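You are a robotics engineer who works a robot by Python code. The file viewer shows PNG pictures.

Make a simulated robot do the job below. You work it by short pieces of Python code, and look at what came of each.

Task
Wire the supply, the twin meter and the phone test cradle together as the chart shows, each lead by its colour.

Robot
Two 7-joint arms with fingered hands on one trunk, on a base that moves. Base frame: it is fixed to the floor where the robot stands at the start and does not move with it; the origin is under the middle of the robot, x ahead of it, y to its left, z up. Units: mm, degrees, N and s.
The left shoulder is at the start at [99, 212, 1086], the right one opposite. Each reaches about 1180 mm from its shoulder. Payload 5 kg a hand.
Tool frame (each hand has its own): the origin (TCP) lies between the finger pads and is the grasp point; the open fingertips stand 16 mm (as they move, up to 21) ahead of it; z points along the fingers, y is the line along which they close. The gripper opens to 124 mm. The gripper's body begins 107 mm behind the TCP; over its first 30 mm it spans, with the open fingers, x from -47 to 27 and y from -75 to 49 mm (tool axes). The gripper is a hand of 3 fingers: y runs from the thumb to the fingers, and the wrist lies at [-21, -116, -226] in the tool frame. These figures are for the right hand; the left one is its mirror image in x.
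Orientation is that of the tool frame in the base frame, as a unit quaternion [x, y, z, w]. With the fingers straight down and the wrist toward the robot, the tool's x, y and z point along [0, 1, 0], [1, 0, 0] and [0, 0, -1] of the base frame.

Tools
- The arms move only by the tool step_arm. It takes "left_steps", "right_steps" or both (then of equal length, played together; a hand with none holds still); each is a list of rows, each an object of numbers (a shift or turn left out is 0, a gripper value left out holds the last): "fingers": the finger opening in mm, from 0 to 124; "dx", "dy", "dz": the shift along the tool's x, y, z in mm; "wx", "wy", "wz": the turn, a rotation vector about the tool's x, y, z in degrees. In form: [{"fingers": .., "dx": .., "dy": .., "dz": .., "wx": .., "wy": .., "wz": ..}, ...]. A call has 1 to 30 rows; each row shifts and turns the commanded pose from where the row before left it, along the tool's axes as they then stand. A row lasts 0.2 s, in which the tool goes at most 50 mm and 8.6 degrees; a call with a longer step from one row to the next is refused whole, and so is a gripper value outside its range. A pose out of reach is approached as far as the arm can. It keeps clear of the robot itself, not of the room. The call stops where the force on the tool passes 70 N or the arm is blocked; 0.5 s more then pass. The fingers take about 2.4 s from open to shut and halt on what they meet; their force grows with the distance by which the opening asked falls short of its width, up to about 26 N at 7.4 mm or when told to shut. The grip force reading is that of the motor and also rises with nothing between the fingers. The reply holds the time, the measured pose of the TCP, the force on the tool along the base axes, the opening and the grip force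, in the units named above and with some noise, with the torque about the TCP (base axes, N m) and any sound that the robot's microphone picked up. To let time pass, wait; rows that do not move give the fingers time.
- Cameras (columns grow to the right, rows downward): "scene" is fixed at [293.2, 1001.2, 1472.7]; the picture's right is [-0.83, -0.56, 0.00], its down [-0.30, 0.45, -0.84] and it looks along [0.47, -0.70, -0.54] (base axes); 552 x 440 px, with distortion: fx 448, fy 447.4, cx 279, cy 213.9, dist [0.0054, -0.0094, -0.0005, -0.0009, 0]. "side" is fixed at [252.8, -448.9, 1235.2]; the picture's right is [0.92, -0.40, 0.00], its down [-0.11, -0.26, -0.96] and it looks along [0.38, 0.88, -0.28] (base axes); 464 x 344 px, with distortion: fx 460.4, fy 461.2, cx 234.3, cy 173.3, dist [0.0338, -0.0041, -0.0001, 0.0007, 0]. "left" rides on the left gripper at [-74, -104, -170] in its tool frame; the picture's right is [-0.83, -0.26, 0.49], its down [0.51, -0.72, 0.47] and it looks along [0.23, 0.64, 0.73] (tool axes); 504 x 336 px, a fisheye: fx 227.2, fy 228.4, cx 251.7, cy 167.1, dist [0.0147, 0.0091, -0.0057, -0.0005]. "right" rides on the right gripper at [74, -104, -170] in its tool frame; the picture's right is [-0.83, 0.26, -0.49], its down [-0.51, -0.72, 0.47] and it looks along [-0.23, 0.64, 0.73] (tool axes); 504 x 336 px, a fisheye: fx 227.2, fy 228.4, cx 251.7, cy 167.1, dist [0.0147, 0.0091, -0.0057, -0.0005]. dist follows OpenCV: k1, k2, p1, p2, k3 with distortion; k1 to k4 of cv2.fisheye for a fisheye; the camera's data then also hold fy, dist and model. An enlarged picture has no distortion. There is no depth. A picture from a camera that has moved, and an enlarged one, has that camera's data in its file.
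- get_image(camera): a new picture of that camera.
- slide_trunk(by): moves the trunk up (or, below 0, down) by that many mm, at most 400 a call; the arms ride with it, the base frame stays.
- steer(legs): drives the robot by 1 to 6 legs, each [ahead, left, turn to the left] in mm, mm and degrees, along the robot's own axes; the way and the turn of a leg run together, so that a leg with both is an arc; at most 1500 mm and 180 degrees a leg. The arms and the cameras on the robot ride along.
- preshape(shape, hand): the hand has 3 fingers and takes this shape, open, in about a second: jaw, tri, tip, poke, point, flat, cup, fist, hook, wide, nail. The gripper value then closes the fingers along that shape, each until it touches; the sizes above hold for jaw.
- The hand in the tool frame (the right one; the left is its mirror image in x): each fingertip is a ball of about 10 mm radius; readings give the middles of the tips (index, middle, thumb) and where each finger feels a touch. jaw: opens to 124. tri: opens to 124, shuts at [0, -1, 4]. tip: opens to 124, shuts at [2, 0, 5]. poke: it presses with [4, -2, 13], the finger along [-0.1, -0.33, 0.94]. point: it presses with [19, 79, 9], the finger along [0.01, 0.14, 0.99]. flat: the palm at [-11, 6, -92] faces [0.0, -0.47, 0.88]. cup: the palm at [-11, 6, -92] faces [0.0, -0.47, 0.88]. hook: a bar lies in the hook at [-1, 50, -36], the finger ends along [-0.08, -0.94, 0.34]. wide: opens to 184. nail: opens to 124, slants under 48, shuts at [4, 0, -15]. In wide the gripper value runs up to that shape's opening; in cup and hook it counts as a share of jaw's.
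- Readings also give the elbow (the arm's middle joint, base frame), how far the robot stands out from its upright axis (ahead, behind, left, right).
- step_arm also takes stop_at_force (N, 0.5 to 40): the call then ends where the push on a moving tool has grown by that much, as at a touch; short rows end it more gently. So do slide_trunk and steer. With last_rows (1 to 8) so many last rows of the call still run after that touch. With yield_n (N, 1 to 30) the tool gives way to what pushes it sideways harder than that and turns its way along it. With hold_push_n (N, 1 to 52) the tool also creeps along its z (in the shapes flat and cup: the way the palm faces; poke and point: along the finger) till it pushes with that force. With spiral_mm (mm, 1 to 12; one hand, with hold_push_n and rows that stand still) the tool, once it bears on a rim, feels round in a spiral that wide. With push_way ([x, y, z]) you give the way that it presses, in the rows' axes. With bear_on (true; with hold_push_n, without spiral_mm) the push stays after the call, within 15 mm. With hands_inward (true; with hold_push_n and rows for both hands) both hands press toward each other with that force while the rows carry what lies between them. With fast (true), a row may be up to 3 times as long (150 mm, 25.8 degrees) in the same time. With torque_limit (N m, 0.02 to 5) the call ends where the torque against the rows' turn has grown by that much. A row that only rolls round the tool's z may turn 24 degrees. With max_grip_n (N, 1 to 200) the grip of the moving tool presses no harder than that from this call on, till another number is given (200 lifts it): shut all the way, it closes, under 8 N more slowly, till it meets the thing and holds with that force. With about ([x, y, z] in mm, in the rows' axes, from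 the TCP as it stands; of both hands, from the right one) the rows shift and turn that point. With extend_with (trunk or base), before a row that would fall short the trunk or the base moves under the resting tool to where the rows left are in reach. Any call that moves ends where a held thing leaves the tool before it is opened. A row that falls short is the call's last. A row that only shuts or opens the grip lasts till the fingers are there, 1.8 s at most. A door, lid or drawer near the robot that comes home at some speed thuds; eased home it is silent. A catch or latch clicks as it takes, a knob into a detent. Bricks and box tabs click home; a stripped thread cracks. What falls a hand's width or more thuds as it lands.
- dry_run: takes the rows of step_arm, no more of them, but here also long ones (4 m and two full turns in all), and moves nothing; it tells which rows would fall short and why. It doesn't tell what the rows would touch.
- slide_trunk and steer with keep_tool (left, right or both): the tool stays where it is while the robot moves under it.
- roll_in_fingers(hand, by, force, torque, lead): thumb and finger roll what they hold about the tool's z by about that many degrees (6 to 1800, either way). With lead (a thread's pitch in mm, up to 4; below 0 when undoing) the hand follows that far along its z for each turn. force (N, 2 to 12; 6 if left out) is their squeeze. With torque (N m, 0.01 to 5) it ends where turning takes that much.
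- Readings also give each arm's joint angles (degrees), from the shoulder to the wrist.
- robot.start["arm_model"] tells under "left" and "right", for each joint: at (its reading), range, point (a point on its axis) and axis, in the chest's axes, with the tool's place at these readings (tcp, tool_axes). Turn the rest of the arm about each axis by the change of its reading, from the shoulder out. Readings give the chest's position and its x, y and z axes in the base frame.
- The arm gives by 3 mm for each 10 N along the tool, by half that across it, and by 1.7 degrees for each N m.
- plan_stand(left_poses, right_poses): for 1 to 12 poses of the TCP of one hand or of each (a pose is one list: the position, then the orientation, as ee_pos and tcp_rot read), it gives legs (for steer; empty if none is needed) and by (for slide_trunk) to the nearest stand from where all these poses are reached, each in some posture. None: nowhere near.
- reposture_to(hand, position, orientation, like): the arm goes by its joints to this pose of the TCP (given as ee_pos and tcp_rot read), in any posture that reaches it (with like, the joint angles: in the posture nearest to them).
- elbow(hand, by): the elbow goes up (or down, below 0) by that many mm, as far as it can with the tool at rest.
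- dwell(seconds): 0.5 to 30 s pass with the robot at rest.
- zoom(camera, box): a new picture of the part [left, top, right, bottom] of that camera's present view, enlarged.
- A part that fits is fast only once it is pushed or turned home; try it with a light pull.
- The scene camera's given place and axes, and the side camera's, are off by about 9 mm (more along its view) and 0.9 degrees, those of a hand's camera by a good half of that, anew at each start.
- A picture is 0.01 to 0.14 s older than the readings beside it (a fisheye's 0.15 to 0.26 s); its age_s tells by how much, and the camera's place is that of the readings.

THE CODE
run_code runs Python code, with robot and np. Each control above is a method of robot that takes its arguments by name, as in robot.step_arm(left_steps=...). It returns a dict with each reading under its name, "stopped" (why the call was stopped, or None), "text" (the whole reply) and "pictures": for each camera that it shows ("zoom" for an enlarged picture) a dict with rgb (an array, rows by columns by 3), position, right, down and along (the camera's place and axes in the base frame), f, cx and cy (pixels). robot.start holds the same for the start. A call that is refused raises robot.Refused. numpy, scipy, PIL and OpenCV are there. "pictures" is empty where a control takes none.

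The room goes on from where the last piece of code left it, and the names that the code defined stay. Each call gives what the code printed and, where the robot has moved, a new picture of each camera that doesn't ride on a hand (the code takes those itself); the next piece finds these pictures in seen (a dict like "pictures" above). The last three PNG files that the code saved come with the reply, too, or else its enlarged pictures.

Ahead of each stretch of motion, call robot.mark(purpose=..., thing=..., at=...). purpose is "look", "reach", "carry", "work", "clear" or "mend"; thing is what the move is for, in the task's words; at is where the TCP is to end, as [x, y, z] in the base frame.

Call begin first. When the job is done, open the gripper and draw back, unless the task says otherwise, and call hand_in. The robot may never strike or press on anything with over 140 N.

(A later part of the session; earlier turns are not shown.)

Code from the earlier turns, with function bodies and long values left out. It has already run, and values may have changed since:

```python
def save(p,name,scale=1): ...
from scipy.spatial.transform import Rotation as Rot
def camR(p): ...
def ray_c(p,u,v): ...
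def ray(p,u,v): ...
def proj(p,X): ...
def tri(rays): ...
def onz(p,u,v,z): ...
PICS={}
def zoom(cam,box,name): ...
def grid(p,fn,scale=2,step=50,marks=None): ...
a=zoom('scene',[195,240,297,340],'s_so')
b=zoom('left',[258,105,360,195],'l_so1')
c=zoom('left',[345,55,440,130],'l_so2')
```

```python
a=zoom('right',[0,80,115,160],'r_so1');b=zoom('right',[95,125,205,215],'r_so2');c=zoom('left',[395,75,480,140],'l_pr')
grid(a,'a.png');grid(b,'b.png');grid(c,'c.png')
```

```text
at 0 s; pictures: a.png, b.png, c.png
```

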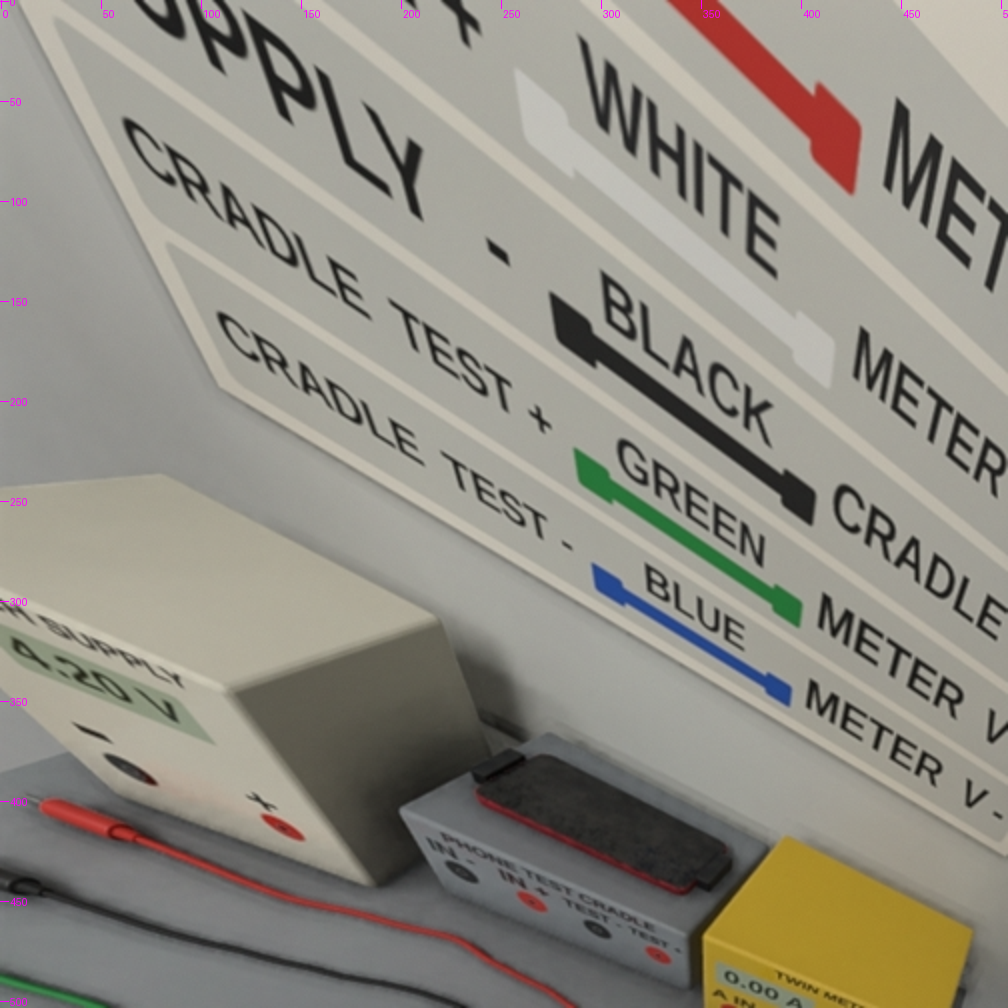

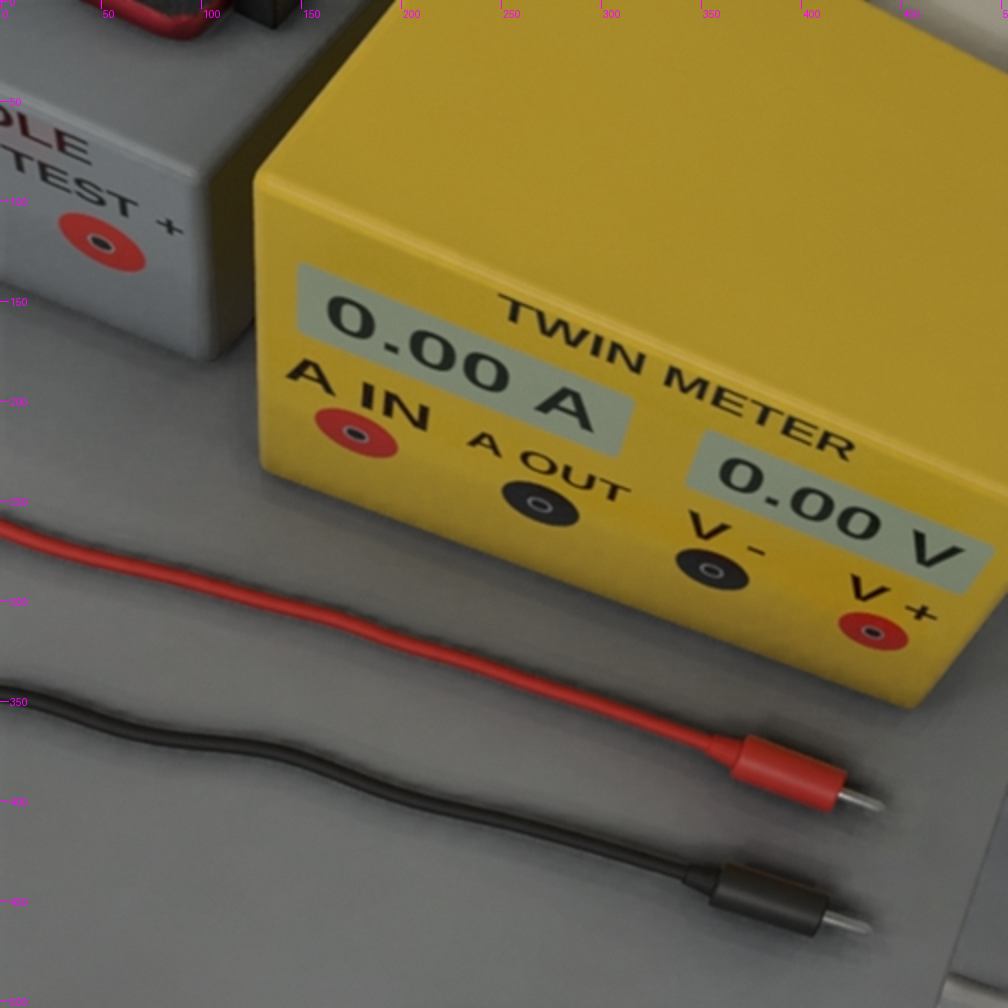

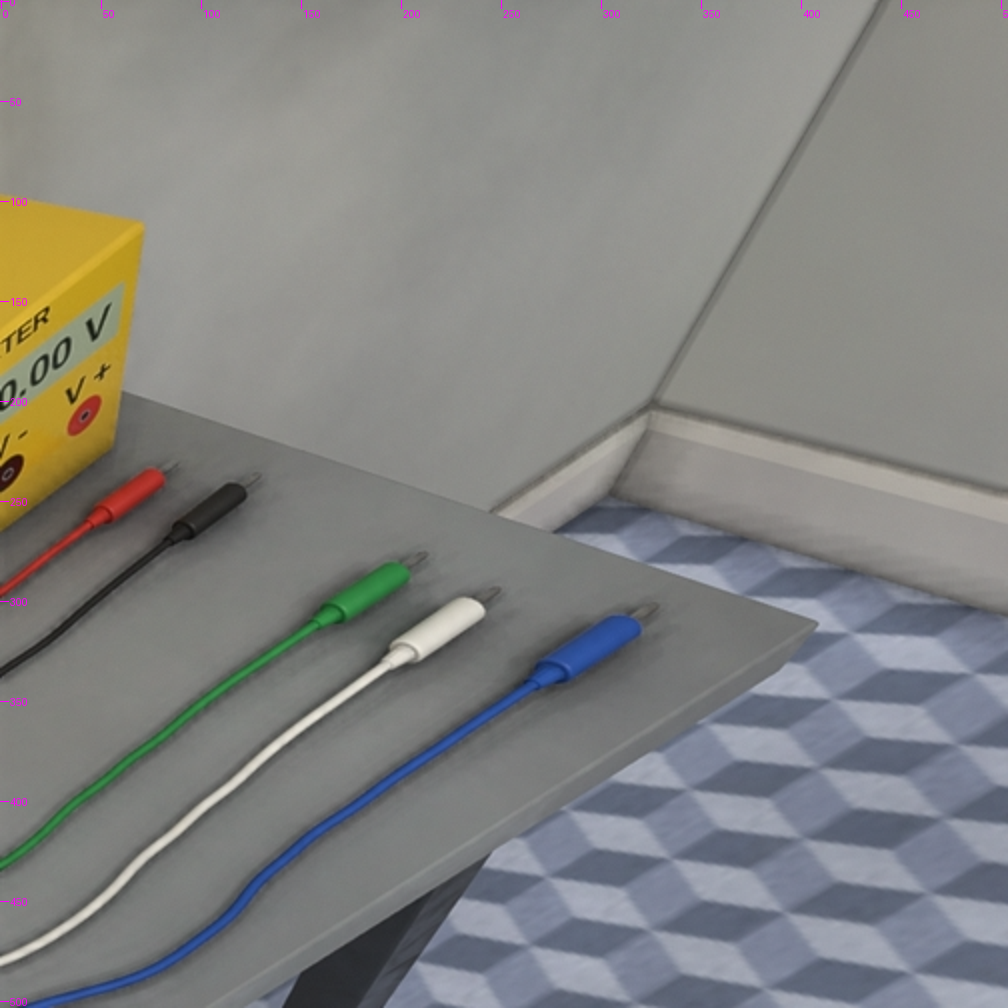

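```python
from scipy.optimize import least_squares
CAM={'d':'side','s':'scene','l':'left','r':'right'}
OBS=[]  # (picname, point, u, v, sigma)
def add(pic,d,sig=0.5,scale=2):
    for k,(x,y) in d.items(): OBS.append((pic,k,x/scale-0.5,y/scale-0.5,sig))
add('d_sup',{'S-':(179,382),'S+':(355.5,471),'I-':(662,573),'I+':(796,645)})
add('d_cr',{'I-':(140.5,283.5),'I+':(274,355),'T-':(416.5,430),'T+':(570,511.5),'AI':(743,679)})
add('d_me',{'AI':(133,244),'AO':(323,344),'V-':(529.5,452),'V+':(754,570)})
add('s_so',{'S-':(230.5,797),'S+':(390.5,586),'I-':(494,342),'I+':(585,236.5),'T-':(669.5,138),'T+':(749,46.5)})
add('l_so1',{'S-':(120.5,776),'S+':(302.5,634),'I-':(492,424.5),'I+':(617,332),'T-':(745,238.5),'T+':(875.5,143)})
add('l_so2',{'T+':(31,740),'AI':(208.5,659),'AO':(300,589),'V-':(393,518),'V+':(488,446.5)})
add('r_so1',{'S-':(131,769),'S+':(283,827),'I-':(462,871),'I+':(532,901),'T-':(597,929),'T+':(657,955)},0.8)
add('r_so2',{'T+':(101.5,242.5),'AI':(356,433.5),'AO':(540,503.5),'V-':(712,570),'V+':(873,631.5)})
add('l_pl',{'S-':(189.5,37)})
s=1.2
add('l_so2',{'rR':(606,505),'kR':(706,519),'gR':(911,617),'wR':(1000,660),'rRc':(497,577),'kRc':(595,599),'gRc':(777,702),'wRc':(860,749)},s)
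add('r_so2',{'rR':(885,807),'kR':(871,930)},s)
add('l_pl',{'rL':(149,257),'kL':(262,393),'gL':(315,563),'wL':(412,773),'bL':(549,864),'rLc':(303,150),'kLc':(423,275),'gLc':(491,451),'wLc':(598,648),'bLc':(748,737)},s)
add('r_pr',{'rR':(808,139),'kR':(797,242),'gR':(667,501),'wR':(607,618),'bR':(606,807),'rRc':(659,87),'kRc':(638,195),'gRc':(487,448),'wRc':(410,573),'bRc':(399,767)},s)
add('s_pl1',{'rL':(168,348),'kL':(485,435),'gL':(716,595),'wL':(1031,763),'rLc':(344,113),'kLc':(643,190),'gLc':(884,345)},s)
add('s_pl2',{'gL':(59,479),'wL':(374,645),'bL':(625,643),'gLc':(229,226),'wLc':(522,371),'bLc':(765,371)},s)
add('s_pr',{'rR':(211,245),'kR':(360,263),'gR':(680,371),'wR':(806,414),'bR':(1001,422),'rRc':(131,353),'kRc':(290,374),'gRc':(605,487),'wRc':(742,535),'bRc':(942,542)},s)
add('d_pl',{'bL':(62,366),'wL':(169,313),'gL':(399,272),'kL':(596,248),'rL':(778,196),'bLc':(155,446),'wLc':(264,386),'gLc':(491,347),'kLc':(708,318),'rLc':(885,264)},s)
add('l_pr',{'rR':(178,464),'kR':(260,475),'gR':(427,554),'wR':(499,589),'bR':(657,606),'rRc':(91,523),'kRc':(170,540),'gRc':(320,622),'wRc':(389,663),'bRc':(533,683)},s)
CORR={c:np.zeros(6) for c in 'dslr'}
def corr(p,c):
    q=dict(p);R=camR(p);U,_,Vt=np.linalg.svd(R);R=U@Vt
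    q['position']=np.array(p['position'])+R.T@c[:3]
    R2=Rot.from_rotvec(np.radians(c[3:])).as_matrix().T@R
    q['right'],q['down'],q['along']=R2;return q
def cp(name): return corr(PICS[name],CORR[name[0]])
PT={}
def BA0():
    names=sorted({o[1] for o in OBS})
    X0=[tri([ray(PICS[o[0]],o[2],o[3]) for o in OBS if o[1]==n])[0] for n in names]
    pics=sorted({o[0] for o in OBS})
    def f(x):
        C={c:x[6*i:6*i+6] for i,c in enumerate('dslr')};P=dict(zip(names,x[24:].reshape(-1,3)))
        Q={n:corr(PICS[n],C[n[0]]) for n in pics}
        r=[(proj(Q[o[0]],P[o[1]])-o[2:4])/o[4] for o in OBS]
        for c in 'ds': r.append(C[c]/np.array([5,5,8,.55,.55,.55]))
        for c in 'lr': r.append(C[c]/np.array([3,3,4.5,.33,.33,.33]))
        zs=np.array([P[n][2] for n in names if n[0] in 'rkgwb' and len(n)==2]);r.append((zs-zs.mean())/0.7)
        for g in (['S-','S+'],['I-','I+','T-','T+'],['AI','AO','V-','V+']):
            zs=np.array([P[n][2] for n in g]);r.append((zs-zs.mean())/0.2)
        return np.concatenate(r)
    so=least_squares(f,np.concatenate([np.zeros(24),np.ravel(X0)]))
    for i,c in enumerate('dslr'): CORR[c]=so.x[6*i:6*i+6]
    PT.update(dict(zip(names,so.x[24:].reshape(-1,3))))
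    r=so.fun[:2*len(OBS)].reshape(-1,2)
    print('rms',np.sqrt((r**2).mean()))
    for o,e in zip(OBS,r):
        if np.abs(e).max()>2: print(o[:2],e)
    cov=np.linalg.inv(so.jac.T@so.jac);sd=np.sqrt(np.diag(cov))
    print('sd',sd[24:30])
BA0();print(CORR)
for n in ['S-','S+','I-','I+','T-','T+','AI','AO','V-','V+']: print(n,PT[n])
for c in 'rkgwb':
    for e in 'LR':
        d=PT[c+e]-PT[c+e+'c'];print(c+e,PT[c+e],PT[c+e+'c'],round(np.linalg.norm(d),1),round(np.degrees(np.arctan2(d[1],d[0])),1))
for a,b in (('S-','S+'),('I-','T+'),('AI','V+')):
    d=PT[a]-PT[b];print(a,b,np.linalg.norm(d),np.degrees(np.arctan2(d[1],d[0]))-90)
for n in PICS: print(n,PICS[n]['position'],PICS[n]['along'])
```

```text
rms 0.44083218980712385
sd [3.3  2.37 3.58 3.34 2.43 3.59]
{'d': array([ 3.97,  1.49, -6.25, -0.05,  0.77, -0.06]), 's': array([ 4.19, -5.77,  6.09, -0.41,  0.17,  0.09]), 'l': array([-2.69,  1.61,  1.49,  0.48,  0.19,  0.08]), 'r': array([-1.24,  0.65,  0.53,  0.15, -0.59, -0.15])}
S- [726.77 576.18 831.83]
S+ [737.79 508.88 831.91]
I- [769.01 430.68 831.91]
I+ [774.4  386.67 831.89]
T- [779.72 342.92 832.03]
T+ [785.09 299.15 832.  ]
AI [772.48 227.37 832.13]
AO [779.13 183.61 832.01]
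V- [785.7  139.89 832.05]
V+ [792.33  96.25 832.  ]
rL [696.99 616.94 797.47] [702.74 567.38 797.97] 49.9 96.6
rR [764.5   68.07 797.3 ] [757.54 116.9  798.3 ] 49.3 -81.9
kL [646.73 602.54 797.48] [654.08 553.07 797.93] 50.0 98.4
kR [732.57  55.93 797.5 ] [724.02 105.12 798.72] 49.9 -80.1
gL [601.23 606.08 797.52] [605.54 556.35 798.06] 49.9 95.0
gR [652.78  55.36 797.57] [647.33 104.51 798.29] 49.5 -83.7
wL [547.87 603.39 797.45] [554.13 553.82 798.37] 50.0 97.2
wR [622.55  55.48 797.7 ] [615.52 105.08 798.86] 50.1 -81.9
bL [518.51 583.38 797.34] [524.33 533.46 797.86] 50.3 96.7
bR [585.94  34.32 797.55] [579.26  83.91 798.48] 50.0 -82.3
S- S+ 68.1930123868787 9.304328706715893
I- T+ 132.5119053425322 6.969962938575918
AI V+ 132.6201990192567 8.610292609650259
d_sup [ 252.8 -448.9 1235.2] [ 0.38  0.88 -0.28]
d_cr [ 252.8 -448.9 1235.2] [ 0.38  0.88 -0.28]
d_me [ 252.8 -448.9 1235.2] [ 0.38  0.88 -0.28]
s_pl1 [ 293.2 1001.2 1472.7] [ 0.47 -0.7  -0.54]
s_pl2 [ 293.2 1001.2 1472.7] [ 0.47 -0.7  -0.54]
s_pr [ 293.2 1001.2 1472.7] [ 0.47 -0.7  -0.54]
d_pl [ 252.8 -448.9 1235.2] [ 0.38  0.88 -0.28]
l_pl [ 371.9  466.2 1312.7] [ 0.64  0.23 -0.73]
r_pr [ 575.8  107.4 1238. ] [ 0.64 -0.23 -0.73]
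s_so [ 293.2 1001.2 1472.7] [ 0.47 -0.7  -0.54]
l_so1 [ 371.9  466.2 1312.7] [ 0.64  0.23 -0.73]
l_so2 [ 371.9  466.2 1312.7] [ 0.64  0.23 -0.73]
r_so1 [ 575.8  107.4 1238. ] [ 0.64 -0.23 -0.73]
r_so2 [ 575.8  107.4 1238. ] [ 0.64 -0.23 -0.73]
l_pr [ 371.9  466.2 1312.7] [ 0.64  0.23 -0.73]
at 0 s; pictures: none, as the robot has not moved
```

```python
def oz(pic,x,y,z): return onz(cp(pic),x/2-.5,y/2-.5,z)
for pic,n,pts in (('l_pl','bL',[(549,864),(603,831),(712,762),(748,737),(585,808),(620,855)]),('l_pl','wL',[(412,773),(461,740),(566,668),(598,648),(444,718),(478,764)]),('r_pr','bR',[(606,807),(552,798),(436,778),(399,767),(563,770),(543,826)])):
    P=[oz(pic,x,y,797.5) for x,y in pts];print(n,[round(np.linalg.norm(P[i]-P[0]),1) for i in (1,2,3)],np.linalg.norm(P[4]-P[5]))
def tr(*a): return tri([ray(cp(p),x/2-.5,y/2-.5) for p,x,y in a])
print('supply top front right',tr(('s_so',420,127),('l_so1',238,345),('r_so1',229,691)))
print('supply bottom front right',tr(('s_so',457,622),('l_so1',420,632),('r_so1',375,886),('d_sup',445,682)))
print('supply bottom front left',tr(('s_pl1',88,234),('l_so1',95,883)))
print('cradle top front right',tr(('d_cr',668,345),('r_so2',196,178),('l_so2',58,637)))
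print('meter top front left',tr(('d_cr',690,182),('r_so2',260,175),('l_so2',140,535)))
print('meter bottom front left',tr(('d_me',38,393),('r_so2',262,468),('l_so2',168,751)))
print('meter bottom front right',tr(('r_so2',910,708),('l_so2',523,484)))
print('table corner',tr(('r_pr',625,992),('l_pr',818,624)))
def toolR(hand,yaw,t):
    # yaw: heading of the pin (deg), t: lean of the hand back toward the cord
    a=np.array([np.cos(np.radians(yaw)),np.sin(np.radians(yaw)),0]);Z=np.array([0,0,1.]);t=np.radians(t)
    z=a*np.sin(t)-Z*np.cos(t)
    y=np.cross(Z,a)*(1 if hand=='right' else -1)
    return np.array([np.cross(y,z),y,z]).T
def pose(p,R): return list(map(float,p))+list(map(float,Rot.from_matrix(R).as_quat()))
YAW={n:np.degrees(np.arctan2(*(PT[n]-PT[n+'c'])[[1,0]])) for n in [c+e for c in 'rkgwb' for e in 'LR']}
SY={'S-':9.3,'S+':9.3,'I-':7,'I+':7,'T-':7,'T+':7,'AI':8.6,'AO':8.6,'V-':8.6,'V+':8.6}
def dirv(y): return np.array([np.cos(np.radians(y)),np.sin(np.radians(y)),0])
JOB={'rL':'S+','rR':'AI','wL':'I+','wR':'AO','kL':'S-','kR':'I-','gL':'T+','gR':'V+','bL':'T-','bR':'V-'}
for t in (25,35,45):
    LP=[];RP=[]
    for n,s in JOB.items():
        h='left' if n[1]=='L' else 'right'
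        (LP if h=='left' else RP).extend([pose(PT[n]-dirv(YAW[n])*30+[0,0,5],toolR(h,YAW[n],t)),pose(PT[s]-dirv(SY[s])*18,toolR(h,SY[s],t))])
    print(t,robot.plan_stand(left_poses=LP,right_poses=RP)['text'])
```

```text
bL [np.float64(13.5), np.float64(40.7), np.float64(49.8)] 11.69559285308646
wL [np.float64(13.2), np.float64(41.4), np.float64(49.7)] 12.517009182562338
bR [np.float64(13.3), np.float64(40.9), np.float64(49.8)] 11.604357912205291
supply top front right (array([745.  , 479.34, 940.44]), [0.1, 0.3, 0.3])
supply bottom front right (array([744.96, 480.15, 793.12]), [0.9, 0.1, 0.8, 0.4])
supply bottom front left (array([723.56, 605.66, 794.29]), [0.0, 0.0])
cradle top front right (array([789.41, 277.72, 872.8 ]), [0.5, 0.3, 0.8])
meter top front left (array([771.47, 249.99, 915.89]), [0.4, 0.2, 0.3])
meter bottom front left (array([770.68, 249.3 , 793.87]), [0.3, 0.5, 0.3])
meter bottom front right (array([796.34,  74.87, 794.8 ]), [0.0, 0.0])
table corner (array([554.72,   9.51, 789.81]), [0.2, 0.2])
25 legs: [[75.0, 0.0, 0.0]]
by: 0.0
35 legs: []
by: 0.0
45 legs: []
by: 0.0
at 0 s; pictures: scene, side
```

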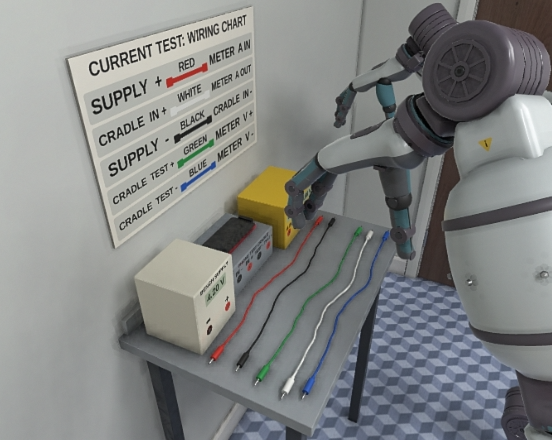

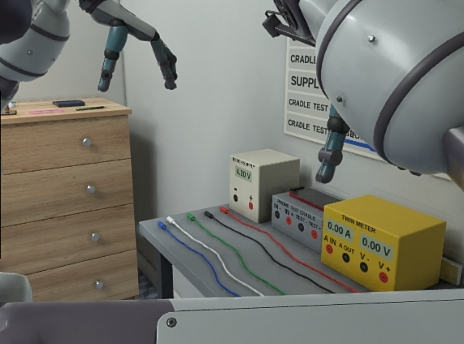

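```python
from scipy.spatial.transform import Slerp
ST={'r':robot.start}
LOG=[]
def upd(r):
    if 'left_ee_pos' in r: ST['r']=r
    return r
def cur(h):
    r=ST['r'];return np.array(r[h+'_ee_pos'],float),Rot.from_quat(r[h+'_tcp_rot']).as_matrix()
def rowof(p0,R0,p1,R1,f=None):
    d=R0.T@(p1-p0);w=np.degrees(Rot.from_matrix(R0.T@R1).as_rotvec())
    r=dict(dx=d[0],dy=d[1],dz=d[2],wx=w[0],wy=w[1],wz=w[2]);r={k:float(v) for k,v in r.items()}
    if f is not None: r['fingers']=float(f)
    return r
def dry(h,poses):
    p,R=cur(h);rows=[]
    for p1,R1 in poses:
        rows.append(rowof(p,R,np.array(p1,float),R1));p,R=np.array(p1,float),R1
    return robot.dry_run(**{h+'_steps':rows})['text']
UP=np.array([0,0,1.])
for t in (35,45):
  for n,s in JOB.items():
    h='left' if n[1]=='L' else 'right'
    g=PT[n]-dirv(YAW[n])*30+[0,0,5];Rg=toolR(h,YAW[n],t);q=PT[s]-dirv(SY[s])*18;Rq=toolR(h,SY[s],t)
    print(t,n,dry(h,[(g+UP*80,Rg),(g,Rg),(g+UP*50,Rg),(q-dirv(SY[s])*50,Rq),(q,Rq)]))
```

```text
35 rL every row is in reach
left fingertips at the last pose, as now bent (base frame): [[726.0, 436.0, 823.0], [747.0, 439.0, 836.0], [709.0, 578.0, 830.0]]
35 rR every row is in reach
right fingertips at the last pose, as now bent (base frame): [[738.0, 294.0, 824.0], [759.0, 298.0, 837.0], [766.0, 154.0, 830.0]]
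35 wL every row is in reach
left fingertips at the last pose, as now bent (base frame): [[760.0, 314.0, 823.0], [781.0, 317.0, 836.0], [749.0, 457.0, 830.0]]
35 wR every row is in reach
right fingertips at the last pose, as now bent (base frame): [[745.0, 250.0, 824.0], [766.0, 255.0, 837.0], [773.0, 110.0, 830.0]]
35 kL every row is in reach
left fingertips at the last pose, as now bent (base frame): [[715.0, 503.0, 823.0], [736.0, 507.0, 836.0], [698.0, 645.0, 830.0]]
35 kR every row is in reach
right fingertips at the last pose, as now bent (base frame): [[736.0, 498.0, 824.0], [757.0, 502.0, 837.0], [760.0, 357.0, 830.0]]
35 gL every row is in reach
left fingertips at the last pose, as now bent (base frame): [[771.0, 227.0, 823.0], [792.0, 229.0, 836.0], [759.0, 369.0, 830.0]]
35 gR every row is in reach
right fingertips at the last pose, as now bent (base frame): [[758.0, 163.0, 824.0], [779.0, 167.0, 837.0], [786.0, 23.0, 830.0]]
35 bL every row is in reach
left fingertips at the last pose, as now bent (base frame): [[765.0, 271.0, 823.0], [786.0, 273.0, 836.0], [754.0, 413.0, 830.0]]
35 bR every row is in reach
right fingertips at the last pose, as now bent (base frame): [[752.0, 207.0, 824.0], [772.0, 211.0, 837.0], [779.0, 66.0, 830.0]]
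45 rL every row is in reach
left fingertips at the last pose, as now bent (base frame): [[728.0, 436.0, 822.0], [746.0, 439.0, 839.0], [710.0, 578.0, 830.0]]
45 rR every row is in reach
right fingertips at the last pose, as now bent (base frame): [[740.0, 294.0, 823.0], [758.0, 298.0, 840.0], [766.0, 154.0, 831.0]]
45 wL every row is in reach
left fingertips at the last pose, as now bent (base frame): [[761.0, 315.0, 822.0], [780.0, 317.0, 839.0], [749.0, 457.0, 830.0]]
45 wR every row is in reach
right fingertips at the last pose, as now bent (base frame): [[747.0, 251.0, 823.0], [765.0, 254.0, 840.0], [773.0, 110.0, 831.0]]
45 kL every row is in reach
left fingertips at the last pose, as now bent (base frame): [[717.0, 503.0, 822.0], [735.0, 506.0, 839.0], [699.0, 645.0, 830.0]]
45 kR every row is in reach
right fingertips at the last pose, as now bent (base frame): [[738.0, 499.0, 823.0], [756.0, 502.0, 840.0], [761.0, 357.0, 831.0]]
45 gL every row is in reach
left fingertips at the last pose, as now bent (base frame): [[772.0, 227.0, 822.0], [790.0, 229.0, 839.0], [760.0, 370.0, 830.0]]
45 gR every row is in reach
right fingertips at the last pose, as now bent (base frame): [[760.0, 163.0, 823.0], [778.0, 167.0, 840.0], [786.0, 23.0, 831.0]]
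45 bL every row is in reach
left fingertips at the last pose, as now bent (base frame): [[767.0, 271.0, 822.0], [785.0, 273.0, 839.0], [754.0, 413.0, 830.0]]
45 bR every row is in reach
right fingertips at the last pose, as now bent (base frame): [[753.0, 207.0, 823.0], [771.0, 211.0, 840.0], [780.0, 66.0, 831.0]]
at 0 s; pictures: scene, side
```

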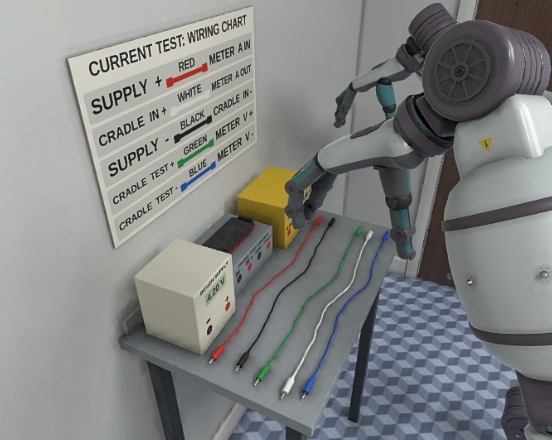

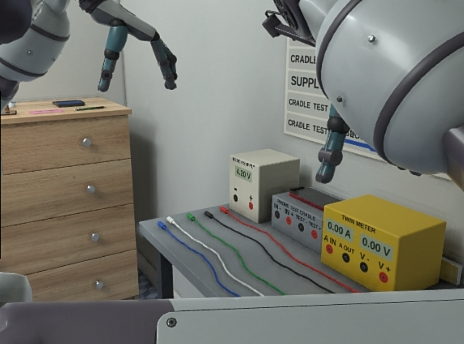

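```python
def tool2w(h,v):
    p,R=cur(h);return p+R@np.array(v,float)
a=zoom('side',[80,0,200,100],'d_h');b=zoom('scene',[270,130,430,270],'s_h');c=zoom('scene',[325,50,425,135],'s_h2')
grid(a,'a.png',marks=[proj(cp('d_h'),tool2w('left',v)) for v in ST['r']['left_fingertips']])
grid(b,'b.png',marks=[proj(cp('s_h'),tool2w('left',v)) for v in ST['r']['left_fingertips']])
grid(c,'c.png',marks=[proj(cp('s_h2'),tool2w('right',v)) for v in ST['r']['right_fingertips']])
```

```text
at 0 s; pictures: a.png, b.png, c.png
```

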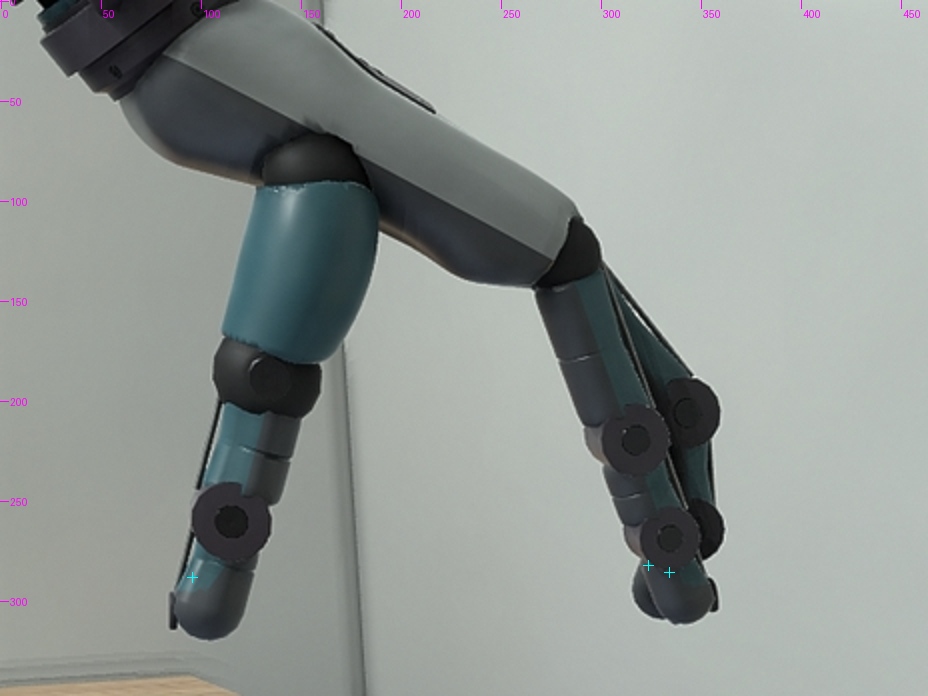

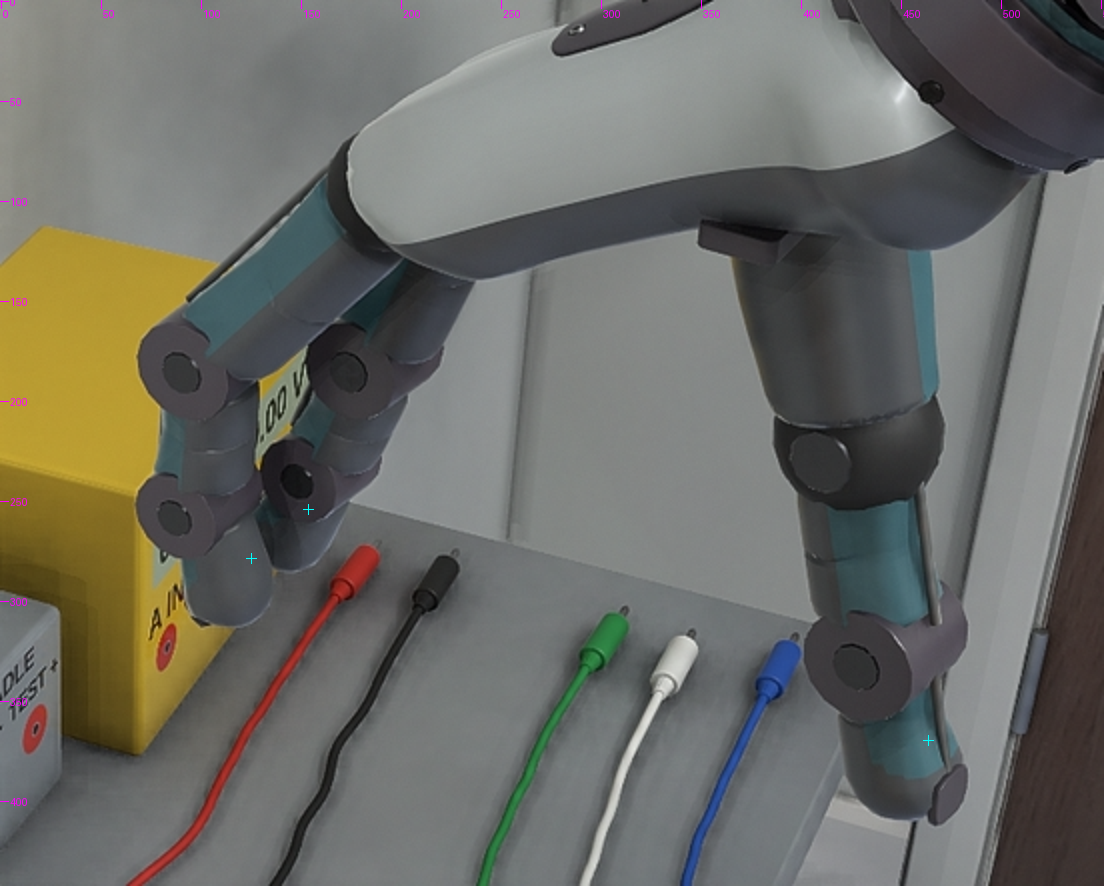

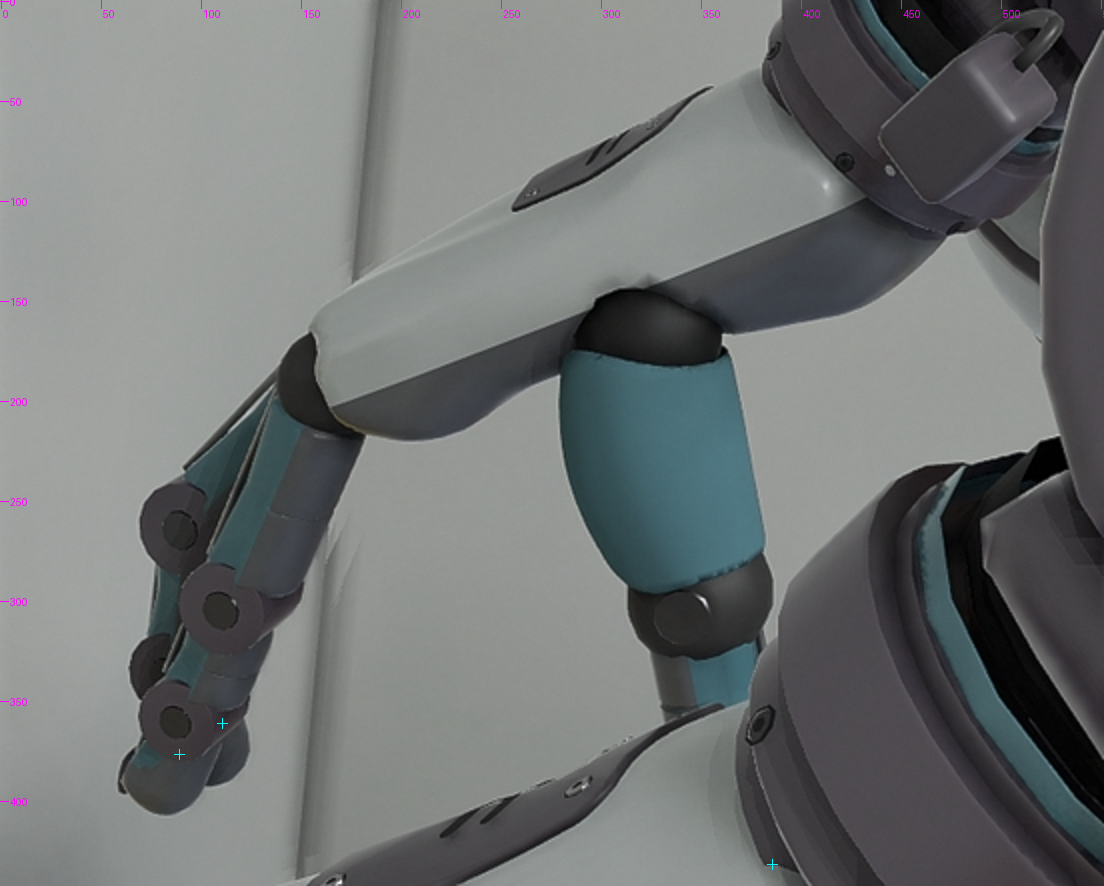

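```python
a=zoom('left',[200,110,310,310],'l_h');b=zoom('right',[200,110,310,310],'r_h')
def circ(p,X,r=10.):
    d=X-p['position'];d/=np.linalg.norm(d);u=np.cross(d,[0,0,1.]);u/=np.linalg.norm(u);v=np.cross(d,u)
    return [proj(p,X+r*(np.cos(a)*u+np.sin(a)*v)) for a in np.linspace(0,2*np.pi,13)[:-1]]
grid(a,'a.png',marks=sum([circ(cp('l_h'),tool2w('left',v)) for v in ST['r']['left_fingertips']],[]))
grid(b,'b.png',marks=sum([circ(cp('r_h'),tool2w('right',v)) for v in ST['r']['right_fingertips']],[]))
print(a['position'],b['position'])
for h,n in (('left','l_h'),('right','r_h')):
    p,R=cur(h);print(R.T@(PICS[n]['position']-p),(camR(PICS[n])@R))
```

```text
[ 371.9  466.2 1312.7] [ 575.8  107.4 1238. ]
[ -74.04 -103.26 -169.64] [[-0.83 -0.26  0.49]
 [ 0.51 -0.72  0.47]
 [ 0.23  0.64  0.73]]
[  73.56 -101.5  -171.  ] [[-0.83  0.26 -0.49]
 [-0.51 -0.72  0.47]
 [-0.23  0.64  0.73]]
at 0 s; pictures: a.png, b.png
```

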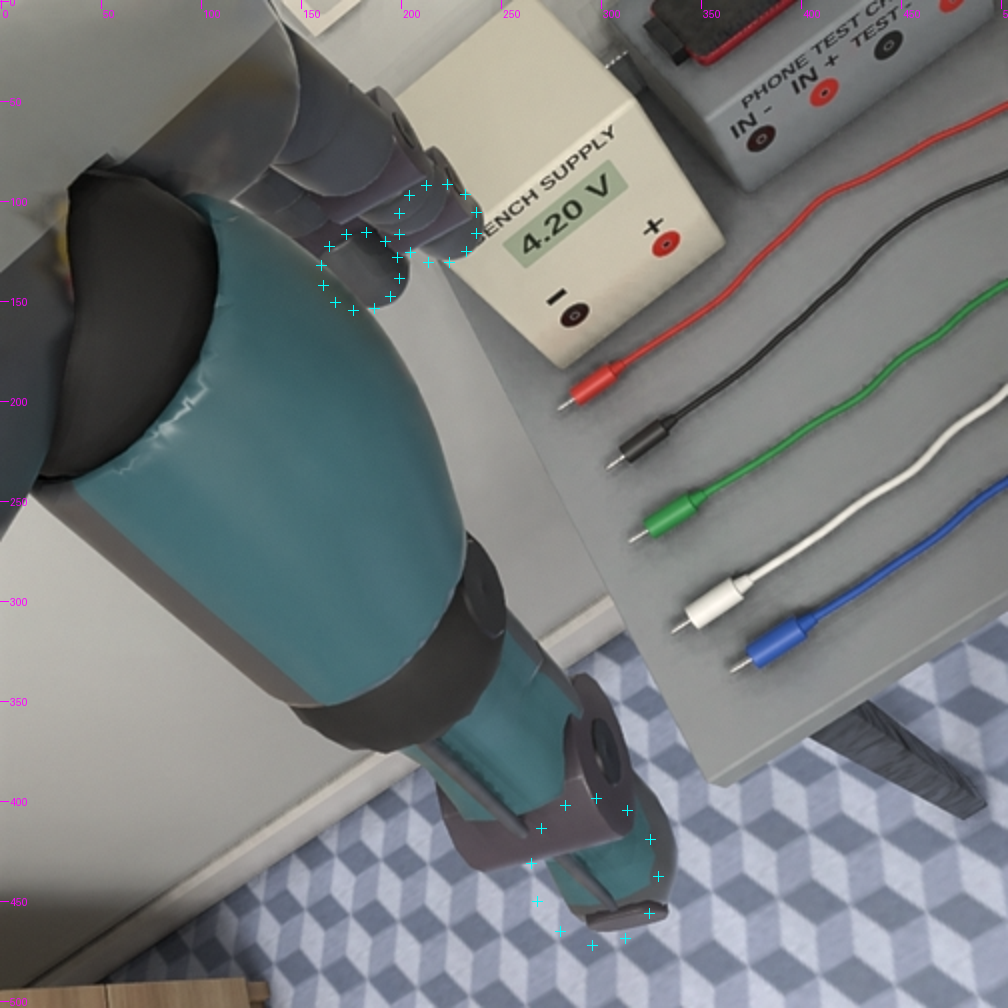

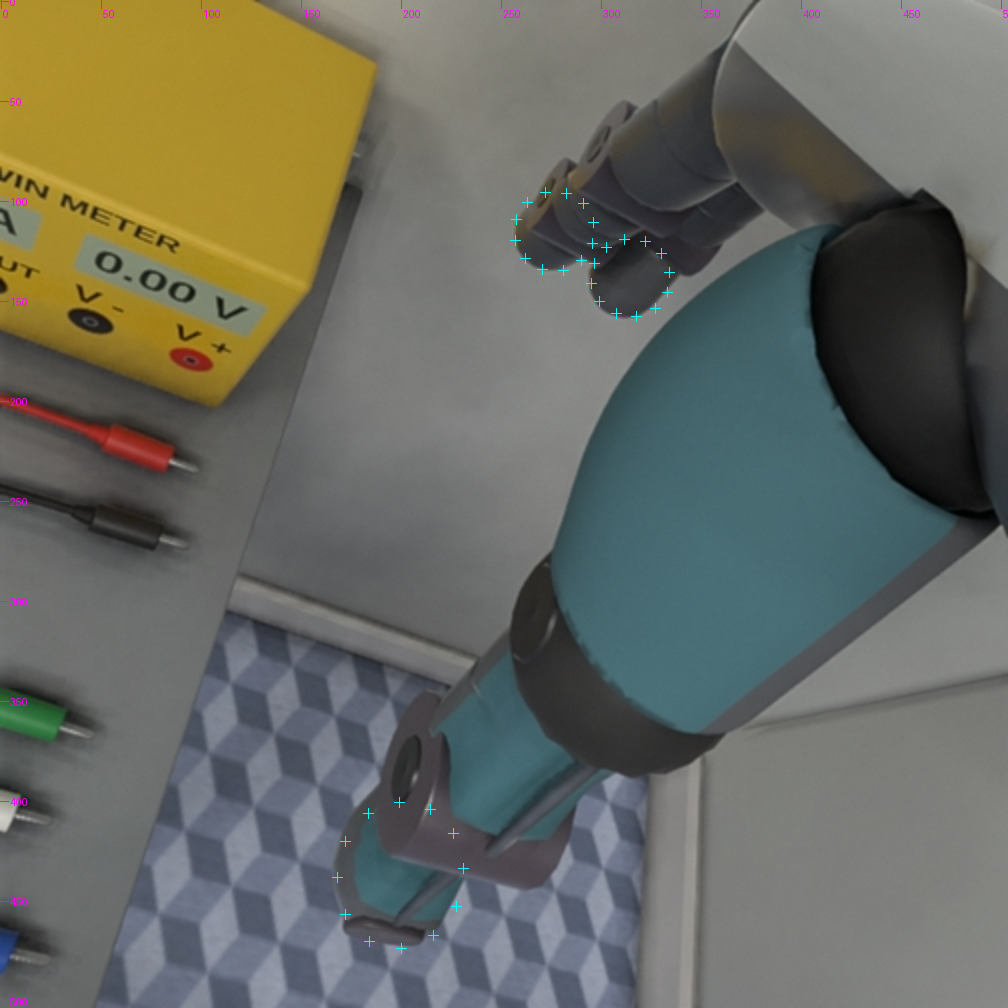

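```python
for n in PICS: PICS[n]['st']=robot.start
def zoom(cam,box,name):
    r=robot.zoom(camera=cam,box=[float(b) for b in box]);p=r['pictures']['zoom'];p['st']=ST['r'];PICS[name]=p;return p
KOBS=[] # (pic, world point, u, v, sigma mm)
def hp(st,h): return np.array(st[h+'_ee_pos'],float),Rot.from_quat(st[h+'_tcp_rot']).as_matrix()
def addtip(pic,h,i,x,y,sig=1.0,scale=2):
    st=PICS[pic]['st'];p,R=hp(st,h);KOBS.append((pic,p+R@np.array(st[h+'_fingertips'][i]),x/scale-.5,y/scale-.5,sig,h,i))
addtip('d_h','left',2,210,605);addtip('d_h','left',0,682,593);addtip('d_h','left',1,664,588)
addtip('s_h','left',2,893,766,1.3);addtip('s_h','left',1,228,582);addtip('s_h','left',0,300,533,1.5)
addtip('s_h2','right',0,168,774);addtip('s_h2','right',1,213,750)
addtip('l_h','left',0,444,221.5,.7);addtip('l_h','left',1,369,268.5,.7);addtip('l_h','left',2,609,858,1.5)
addtip('r_h','right',0,553.5,231.5,.7);addtip('r_h','right',1,629,278,.7);addtip('r_h','right',2,403,868,1.5)
from scipy.sparse import lil_matrix
PRI=[]  # (point, axis, value, sigma)
def BA(verbose=True):
    names=sorted({o[1] for o in OBS})
    X0=[PT[n] if n in PT else tri([ray(cp(o[0]),o[2],o[3]) for o in OBS if o[1]==n])[0] for n in names]
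    pics=sorted({o[0] for o in OBS}|{o[0] for o in KOBS})
    views=sorted({(n[0],round(PICS[n]['st']['t'],2)) for n in pics if n[0] in 'lr'})
    nv=len(views);o0=24+6*nv
    def f(x):
        C={c:x[6*i:6*i+6] for i,c in enumerate('dslr')};V=dict(zip(views,x[24:o0].reshape(-1,6)));P=dict(zip(names,x[o0:].reshape(-1,3)))
        Q={n:corr(PICS[n],C[n[0]]+(V[(n[0],round(PICS[n]['st']['t'],2))] if n[0] in 'lr' else 0)) for n in pics}
        r=[(proj(Q[o[0]],P[o[1]])-o[2:4])/o[4] for o in OBS]
        r+=[(proj(Q[o[0]],o[1])-o[2:4])*np.linalg.norm(o[1]-Q[o[0]]['position'])/Q[o[0]]['f']/o[4] for o in KOBS]
        for c in 'ds': r.append(C[c]/np.array([6,6,9,.6,.6,.6]))
        for c in 'lr': r.append(C[c]/np.array([3,3,4.5,.4,.4,.4]))
        for v in views: r.append(V[v]/np.array([.5,.5,.5,.1,.1,.1]))
        zs=np.array([P[n][2] for n in names if n[0] in 'rkgwb' and len(n)==2]);r.append((zs-zs.mean())/0.7)
        for g in (['S-','S+'],['I-','I+','T-','T+'],['AI','AO','V-','V+']):
            zs=np.array([P[n][2] for n in g]);r.append((zs-zs.mean())/0.2)
        r.append([(P[n][a]-v)/s for n,a,v,s in PRI])
        return np.concatenate(r)
    so=least_squares(f,np.concatenate([np.concatenate([CORR[c] for c in 'dslr']),np.zeros(6*nv),np.ravel(X0)]),method='lm')
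    for i,c in enumerate('dslr'): CORR[c]=so.x[6*i:6*i+6]
    PT.update(dict(zip(names,so.x[o0:].reshape(-1,3))))
    r=so.fun[:2*(len(OBS)+len(KOBS))].reshape(-1,2)
    print('rms',np.sqrt((r**2).mean()))
    for o,e in zip(OBS,r):
        if np.abs(e).max()>2: print(o[:2],e)
    if verbose:
        for o,e in zip(KOBS,r[len(OBS):]): print(o[0],o[5:],e*o[4])
    cov=np.linalg.inv(so.jac.T@so.jac);sd=np.sqrt(np.diag(cov))
    print('sd',sd[o0:o0+3]);print(CORR);print(dict(zip(views,so.x[24:o0].reshape(-1,6))))
BA()
def show():
    for n in ['S-','S+','I-','I+','T-','T+','AI','AO','V-','V+']: print(n,PT[n])
    for c in 'rkgwb':
        for e in 'LR':
            d=PT[c+e]-PT[c+e+'c'];YAW[c+e]=np.degrees(np.arctan2(d[1],d[0]));print(c+e,PT[c+e],PT[c+e+'c'],round(np.linalg.norm(d),1),round(YAW[c+e],1))
    for a,b in (('S-','S+'),('I-','T+'),('AI','V+')):
        d=PT[a]-PT[b];print(a,b,np.linalg.norm(d),np.degrees(np.arctan2(d[1],d[0]))-90)
show()
```

```text
rms 0.5063912704362763
d_h ('left', 2) [-0.86 -1.06]
d_h ('left', 0) [0.61 0.42]
d_h ('left', 1) [-0.49 -0.47]
s_h ('left', 2) [1.7  0.21]
s_h ('left', 1) [ 0.6  -0.28]
s_h ('left', 0) [-2.49 -0.47]
s_h2 ('right', 0) [0.09 0.05]
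s_h2 ('right', 1) [-0.49 -1.6 ]
l_h ('left', 0) [0.38 0.4 ]
l_h ('left', 1) [0.08 0.33]
l_h ('left', 2) [-2.   -2.23]
r_h ('right', 0) [-0.07  0.72]
r_h ('right', 1) [-0.3   0.44]
r_h ('right', 2) [-0.21 -2.77]
sd [0.9  0.51 1.03]
{'d': array([ 1.96, -6.05, -5.69, -0.1 ,  0.62, -0.01]), 's': array([  9.82, -11.35,   3.84,  -0.5 ,   0.05,  -0.1 ]), 'l': array([-4.07,  1.69, -4.43,  0.39,  0.15, -0.05]), 'r': array([-0.45,  0.94, -5.48,  0.31, -0.72, -0.18])}
{('l', 0.0): array([-0.11,  0.05, -0.05,  0.02,  0.01, -0.  ]), ('r', 0.0): array([-0.01,  0.03, -0.07,  0.02, -0.05, -0.01])}
S- [720.72 575.91 839.73]
S+ [731.92 509.02 839.79]
I- [763.26 431.35 839.68]
I+ [768.77 387.58 839.64]
T- [774.2  344.08 839.76]
T+ [779.7  300.53 839.71]
AI [767.34 229.07 839.8 ]
AO [774.08 185.55 839.66]
V- [780.75 142.06 839.68]
V+ [787.49  98.65 839.61]
rL [690.9  616.36 805.63] [696.79 567.08 806.08] 49.6 96.8
rR [759.72  70.83 805.53] [752.78 119.22 806.33] 48.9 -81.8
kL [640.93 601.86 805.74] [648.4  552.69 806.17] 49.7 98.6
kR [728.01  58.66 805.77] [719.46 107.42 806.82] 49.5 -80.0
gL [595.63 605.22 805.86] [600.07 555.79 806.42] 49.6 95.1
gR [648.74  57.8  805.9 ] [643.22 106.56 806.51] 49.1 -83.5
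wL [542.55 602.35 805.89] [548.92 553.11 806.86] 49.7 97.4
wR [618.72  57.81 806.03] [611.63 107.   807.09] 49.7 -81.8
bL [513.41 582.36 805.84] [519.34 532.78 806.43] 49.9 96.8
bR [582.46  36.65 805.93] [575.69  85.83 806.81] 49.7 -82.2
S- S+ 67.81302167938004 9.507292249928625
I- T+ 131.85485996493577 7.161388369649174
AI V+ 131.9691483752083 8.78407347172812
at 0 s; pictures: none, as the robot has not moved
```

```python
from scipy.ndimage import gaussian_filter1d
def densify(p0,R0,wps,v=36.,w=7.5,blend=0.7):
    # wps: list of (p,R[,v]); returns dense path with 'row time' s
    P=[p0];Q=[Rot.from_matrix(R0)];T=[0.]
    for wp in wps:
        p=np.array(wp[0],float);q=Rot.from_matrix(wp[1]);vv=wp[2] if len(wp)>2 else v
        dt=max(np.linalg.norm(p-P[-1])/vv,np.degrees((Q[-1].inv()*q).magnitude())/w,0.02)
        P.append(p);Q.append(q);T.append(T[-1]+dt)
    s=np.linspace(0,T[-1],max(int(T[-1]*20),10));ds=s[1]
    PP=np.array([np.interp(s,T,np.array(P)[:,i]) for i in range(3)]).T
    QQ=Slerp(T,Rot.concatenate(Q))(np.clip(s,0,T[-1])).as_quat()
    for i in range(1,len(QQ)):
        if QQ[i]@QQ[i-1]<0: QQ[i]*=-1
    if blend>0:
        k=int(2*blend/ds)+1
        PP=np.vstack([[PP[0]]*k,PP,[PP[-1]]*k]);QQ=np.vstack([[QQ[0]]*k,QQ,[QQ[-1]]*k])
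        ker=np.hanning(2*k+1);ker/=ker.sum()
        pad=lambda A:np.vstack([[A[0]]*k,A,[A[-1]]*k])
        PP=np.array([np.convolve(c,ker,'valid') for c in pad(PP).T]).T;QQ=np.array([np.convolve(c,ker,'valid') for c in pad(QQ).T]).T
        s=np.arange(len(PP))*ds
        cut=int(k*0.5);PP=np.vstack([PP[0],PP[cut+1:-cut-1],PP[-1]]);QQ=np.vstack([QQ[0],QQ[cut+1:-cut-1],QQ[-1]]);s=np.arange(len(PP))*ds
    return s,PP,QQ
def sample(path,N):
    s,PP,QQ=path;u=np.linspace(0,s[-1],N+1)
    P=np.array([np.interp(u,s,c) for c in PP.T]).T;Q=np.array([np.interp(u,s,c) for c in QQ.T]).T
    return P,Rot.from_quat(Q).as_matrix()
def plan(paths,f={},N=None,v=36.,w=7.5,blend=0.7):
    D={h:densify(*cur(h),wps,v,w,blend) for h,wps in paths.items()}
    N=N or int(np.ceil(max(d[0][-1] for d in D.values())))
    out={}
    for h,d in D.items():
        P,R=sample(d,N);rows=[rowof(P[i],R[i],P[i+1],R[i+1]) for i in range(N)]
        if h in f:
            for i,val in (f[h].items() if isinstance(f[h],dict) else [(0,f[h])]): rows[min(i,N-1)]['fingers']=float(val)
        out[h+'_steps']=rows
    return out
def brief(r,hs=('left','right')):
    print('t',r['t'],'stopped',r['stopped'])
    for h in hs:
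        print(' ',h,r[h+'_ee_pos'],'F',r[h+'_force'],'T',r[h+'_wrist_torque'],'w',r[h+'_gripper_width'],'g',r[h+'_finger_force'],r[h+'_fingertips'])
    ex=[l for l in r['text'].split('\n') if not any(l.startswith(k) for k in ('t:','left_ee','left_tcp','left_force','left_wrist','left_gripper','left_finger_force','left_fingertips','left_shape','left_joint','left_elbow','right_ee','right_tcp','right_force','right_wrist','right_gripper','right_finger_force','right_fingertips','right_shape','right_joint','right_elbow','trunk','robot x','stands','chest'))]
    if ex: print('  ',ex)
def run(rows,**kw):
    n=len(next(iter(rows.values())))
    for i in range(0,n,30):
        r=upd(robot.step_arm(**{k:v[i:i+30] for k,v in rows.items()},**kw));LOG.append(r['text'])
        if r['stopped']: break
    brief(r,[k[:-6] for k in rows]);return r
def mark(p,t,at): robot.mark(purpose=p,thing=t,at=[round(float(x),1) for x in at])
TILT=40
hl=(np.array([660,585,930.]),toolR('left',YAW['rL']-30,TILT));hr=(np.array([722,100,920.]),toolR('right',YAW['rR']+30,TILT))
rows=plan({'left':[hl],'right':[hr]},f={'left':22,'right':22})
print(len(rows['left_steps']),robot.dry_run(**rows)['text'])
mark('reach','red lead, both plugs',hl[0])
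r=upd(robot.preshape(shape='tip',hand='left'));print(r['text'])
r=upd(robot.preshape(shape='tip',hand='right'));brief(r)
a=zoom('side',[80,0,200,100],'d_h1');b=zoom('scene',[270,130,430,270],'s_h1')
grid(a,'a.png');grid(b,'b.png')
```

```text
10 every row is in reach
left fingertips at the last pose, as now bent (base frame): [[723.0, 554.0, 921.0], [731.0, 572.0, 936.0], [594.0, 615.0, 928.0]]
right fingertips at the last pose, as now bent (base frame): [[775.0, 147.0, 911.0], [788.0, 133.0, 926.0], [666.0, 55.0, 918.0]]
t: 0.9
left_ee_pos: [475.4, 540.0, 1143.1]
left_tcp_rot: [0.707, 0.707, 0.0, 0.001]
left_force: [-0.3, 0.6, -1.6]
left_wrist_torque: [-0.01, 0.02, 0.03]
left_gripper_width: 119.1
left_finger_force: 0.1
left_shape: tip
left_fingertips: [[-0.4, 67.3, 3.6], [13.2, -3.9, -51.2], [0.1, -72.4, 1.8]]
left_joint angles: [31.7, 78.8, 56.8, 120.5, 90.2, -106.9, 22.0]
left_elbow: [111.9, 686.1, 1020.7]
right_ee_pos: [677.2, 33.7, 1067.0]
right_tcp_rot: [0.708, 0.707, 0.0, 0.0]
right_force: [0.2, 0.3, 0.4]
right_wrist_torque: [-0.02, -0.02, 0.01]
right_gripper_width: 123.9
right_finger_force: 0.0
right_shape: jaw
right_fingertips: [[8.4, 70.8, 4.3], [-15.5, 71.8, 4.7], [0.5, -72.0, 1.3]]
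right_joint angles: [121.8, 23.1, -57.7, 115.4, 58.7, -115.2, 74.1]
right_elbow: [550.0, -372.2, 1074.8]
trunk travel left (down, up): [-275.0, 288.0]
robot x, y, heading: [0.1, 0.8, -0.1]
stands out: [772.0, 297.0, 766.0, 458.0]
chest position: [83.4, -0.3, 1097.8]
chest axes: [[0.8074, 0.0, -0.59], [0.0, 1.0, 0.0], [0.59, 0.0, 0.8074]]
t 1.8 stopped None
  left [475.4, 540.0, 1143.1] F [0.4, 0.0, 0.1] T [0.02, 0.03, 0.02] w 119.1 g 0.1 [[-0.4, 67.3, 3.6], [13.1, -4.1, -57.1], [0.1, -72.4, 1.8]]
  right [677.2, 33.7, 1067.0] F [-0.1, 0.2, 0.0] T [-0.01, 0.03, -0.01] w 119.0 g 0.0 [[1.6, 66.9, 3.9], [-13.1, -4.0, -51.8], [0.5, -72.0, 1.3]]
at 2 s; pictures: scene, side, a.png, b.png
```

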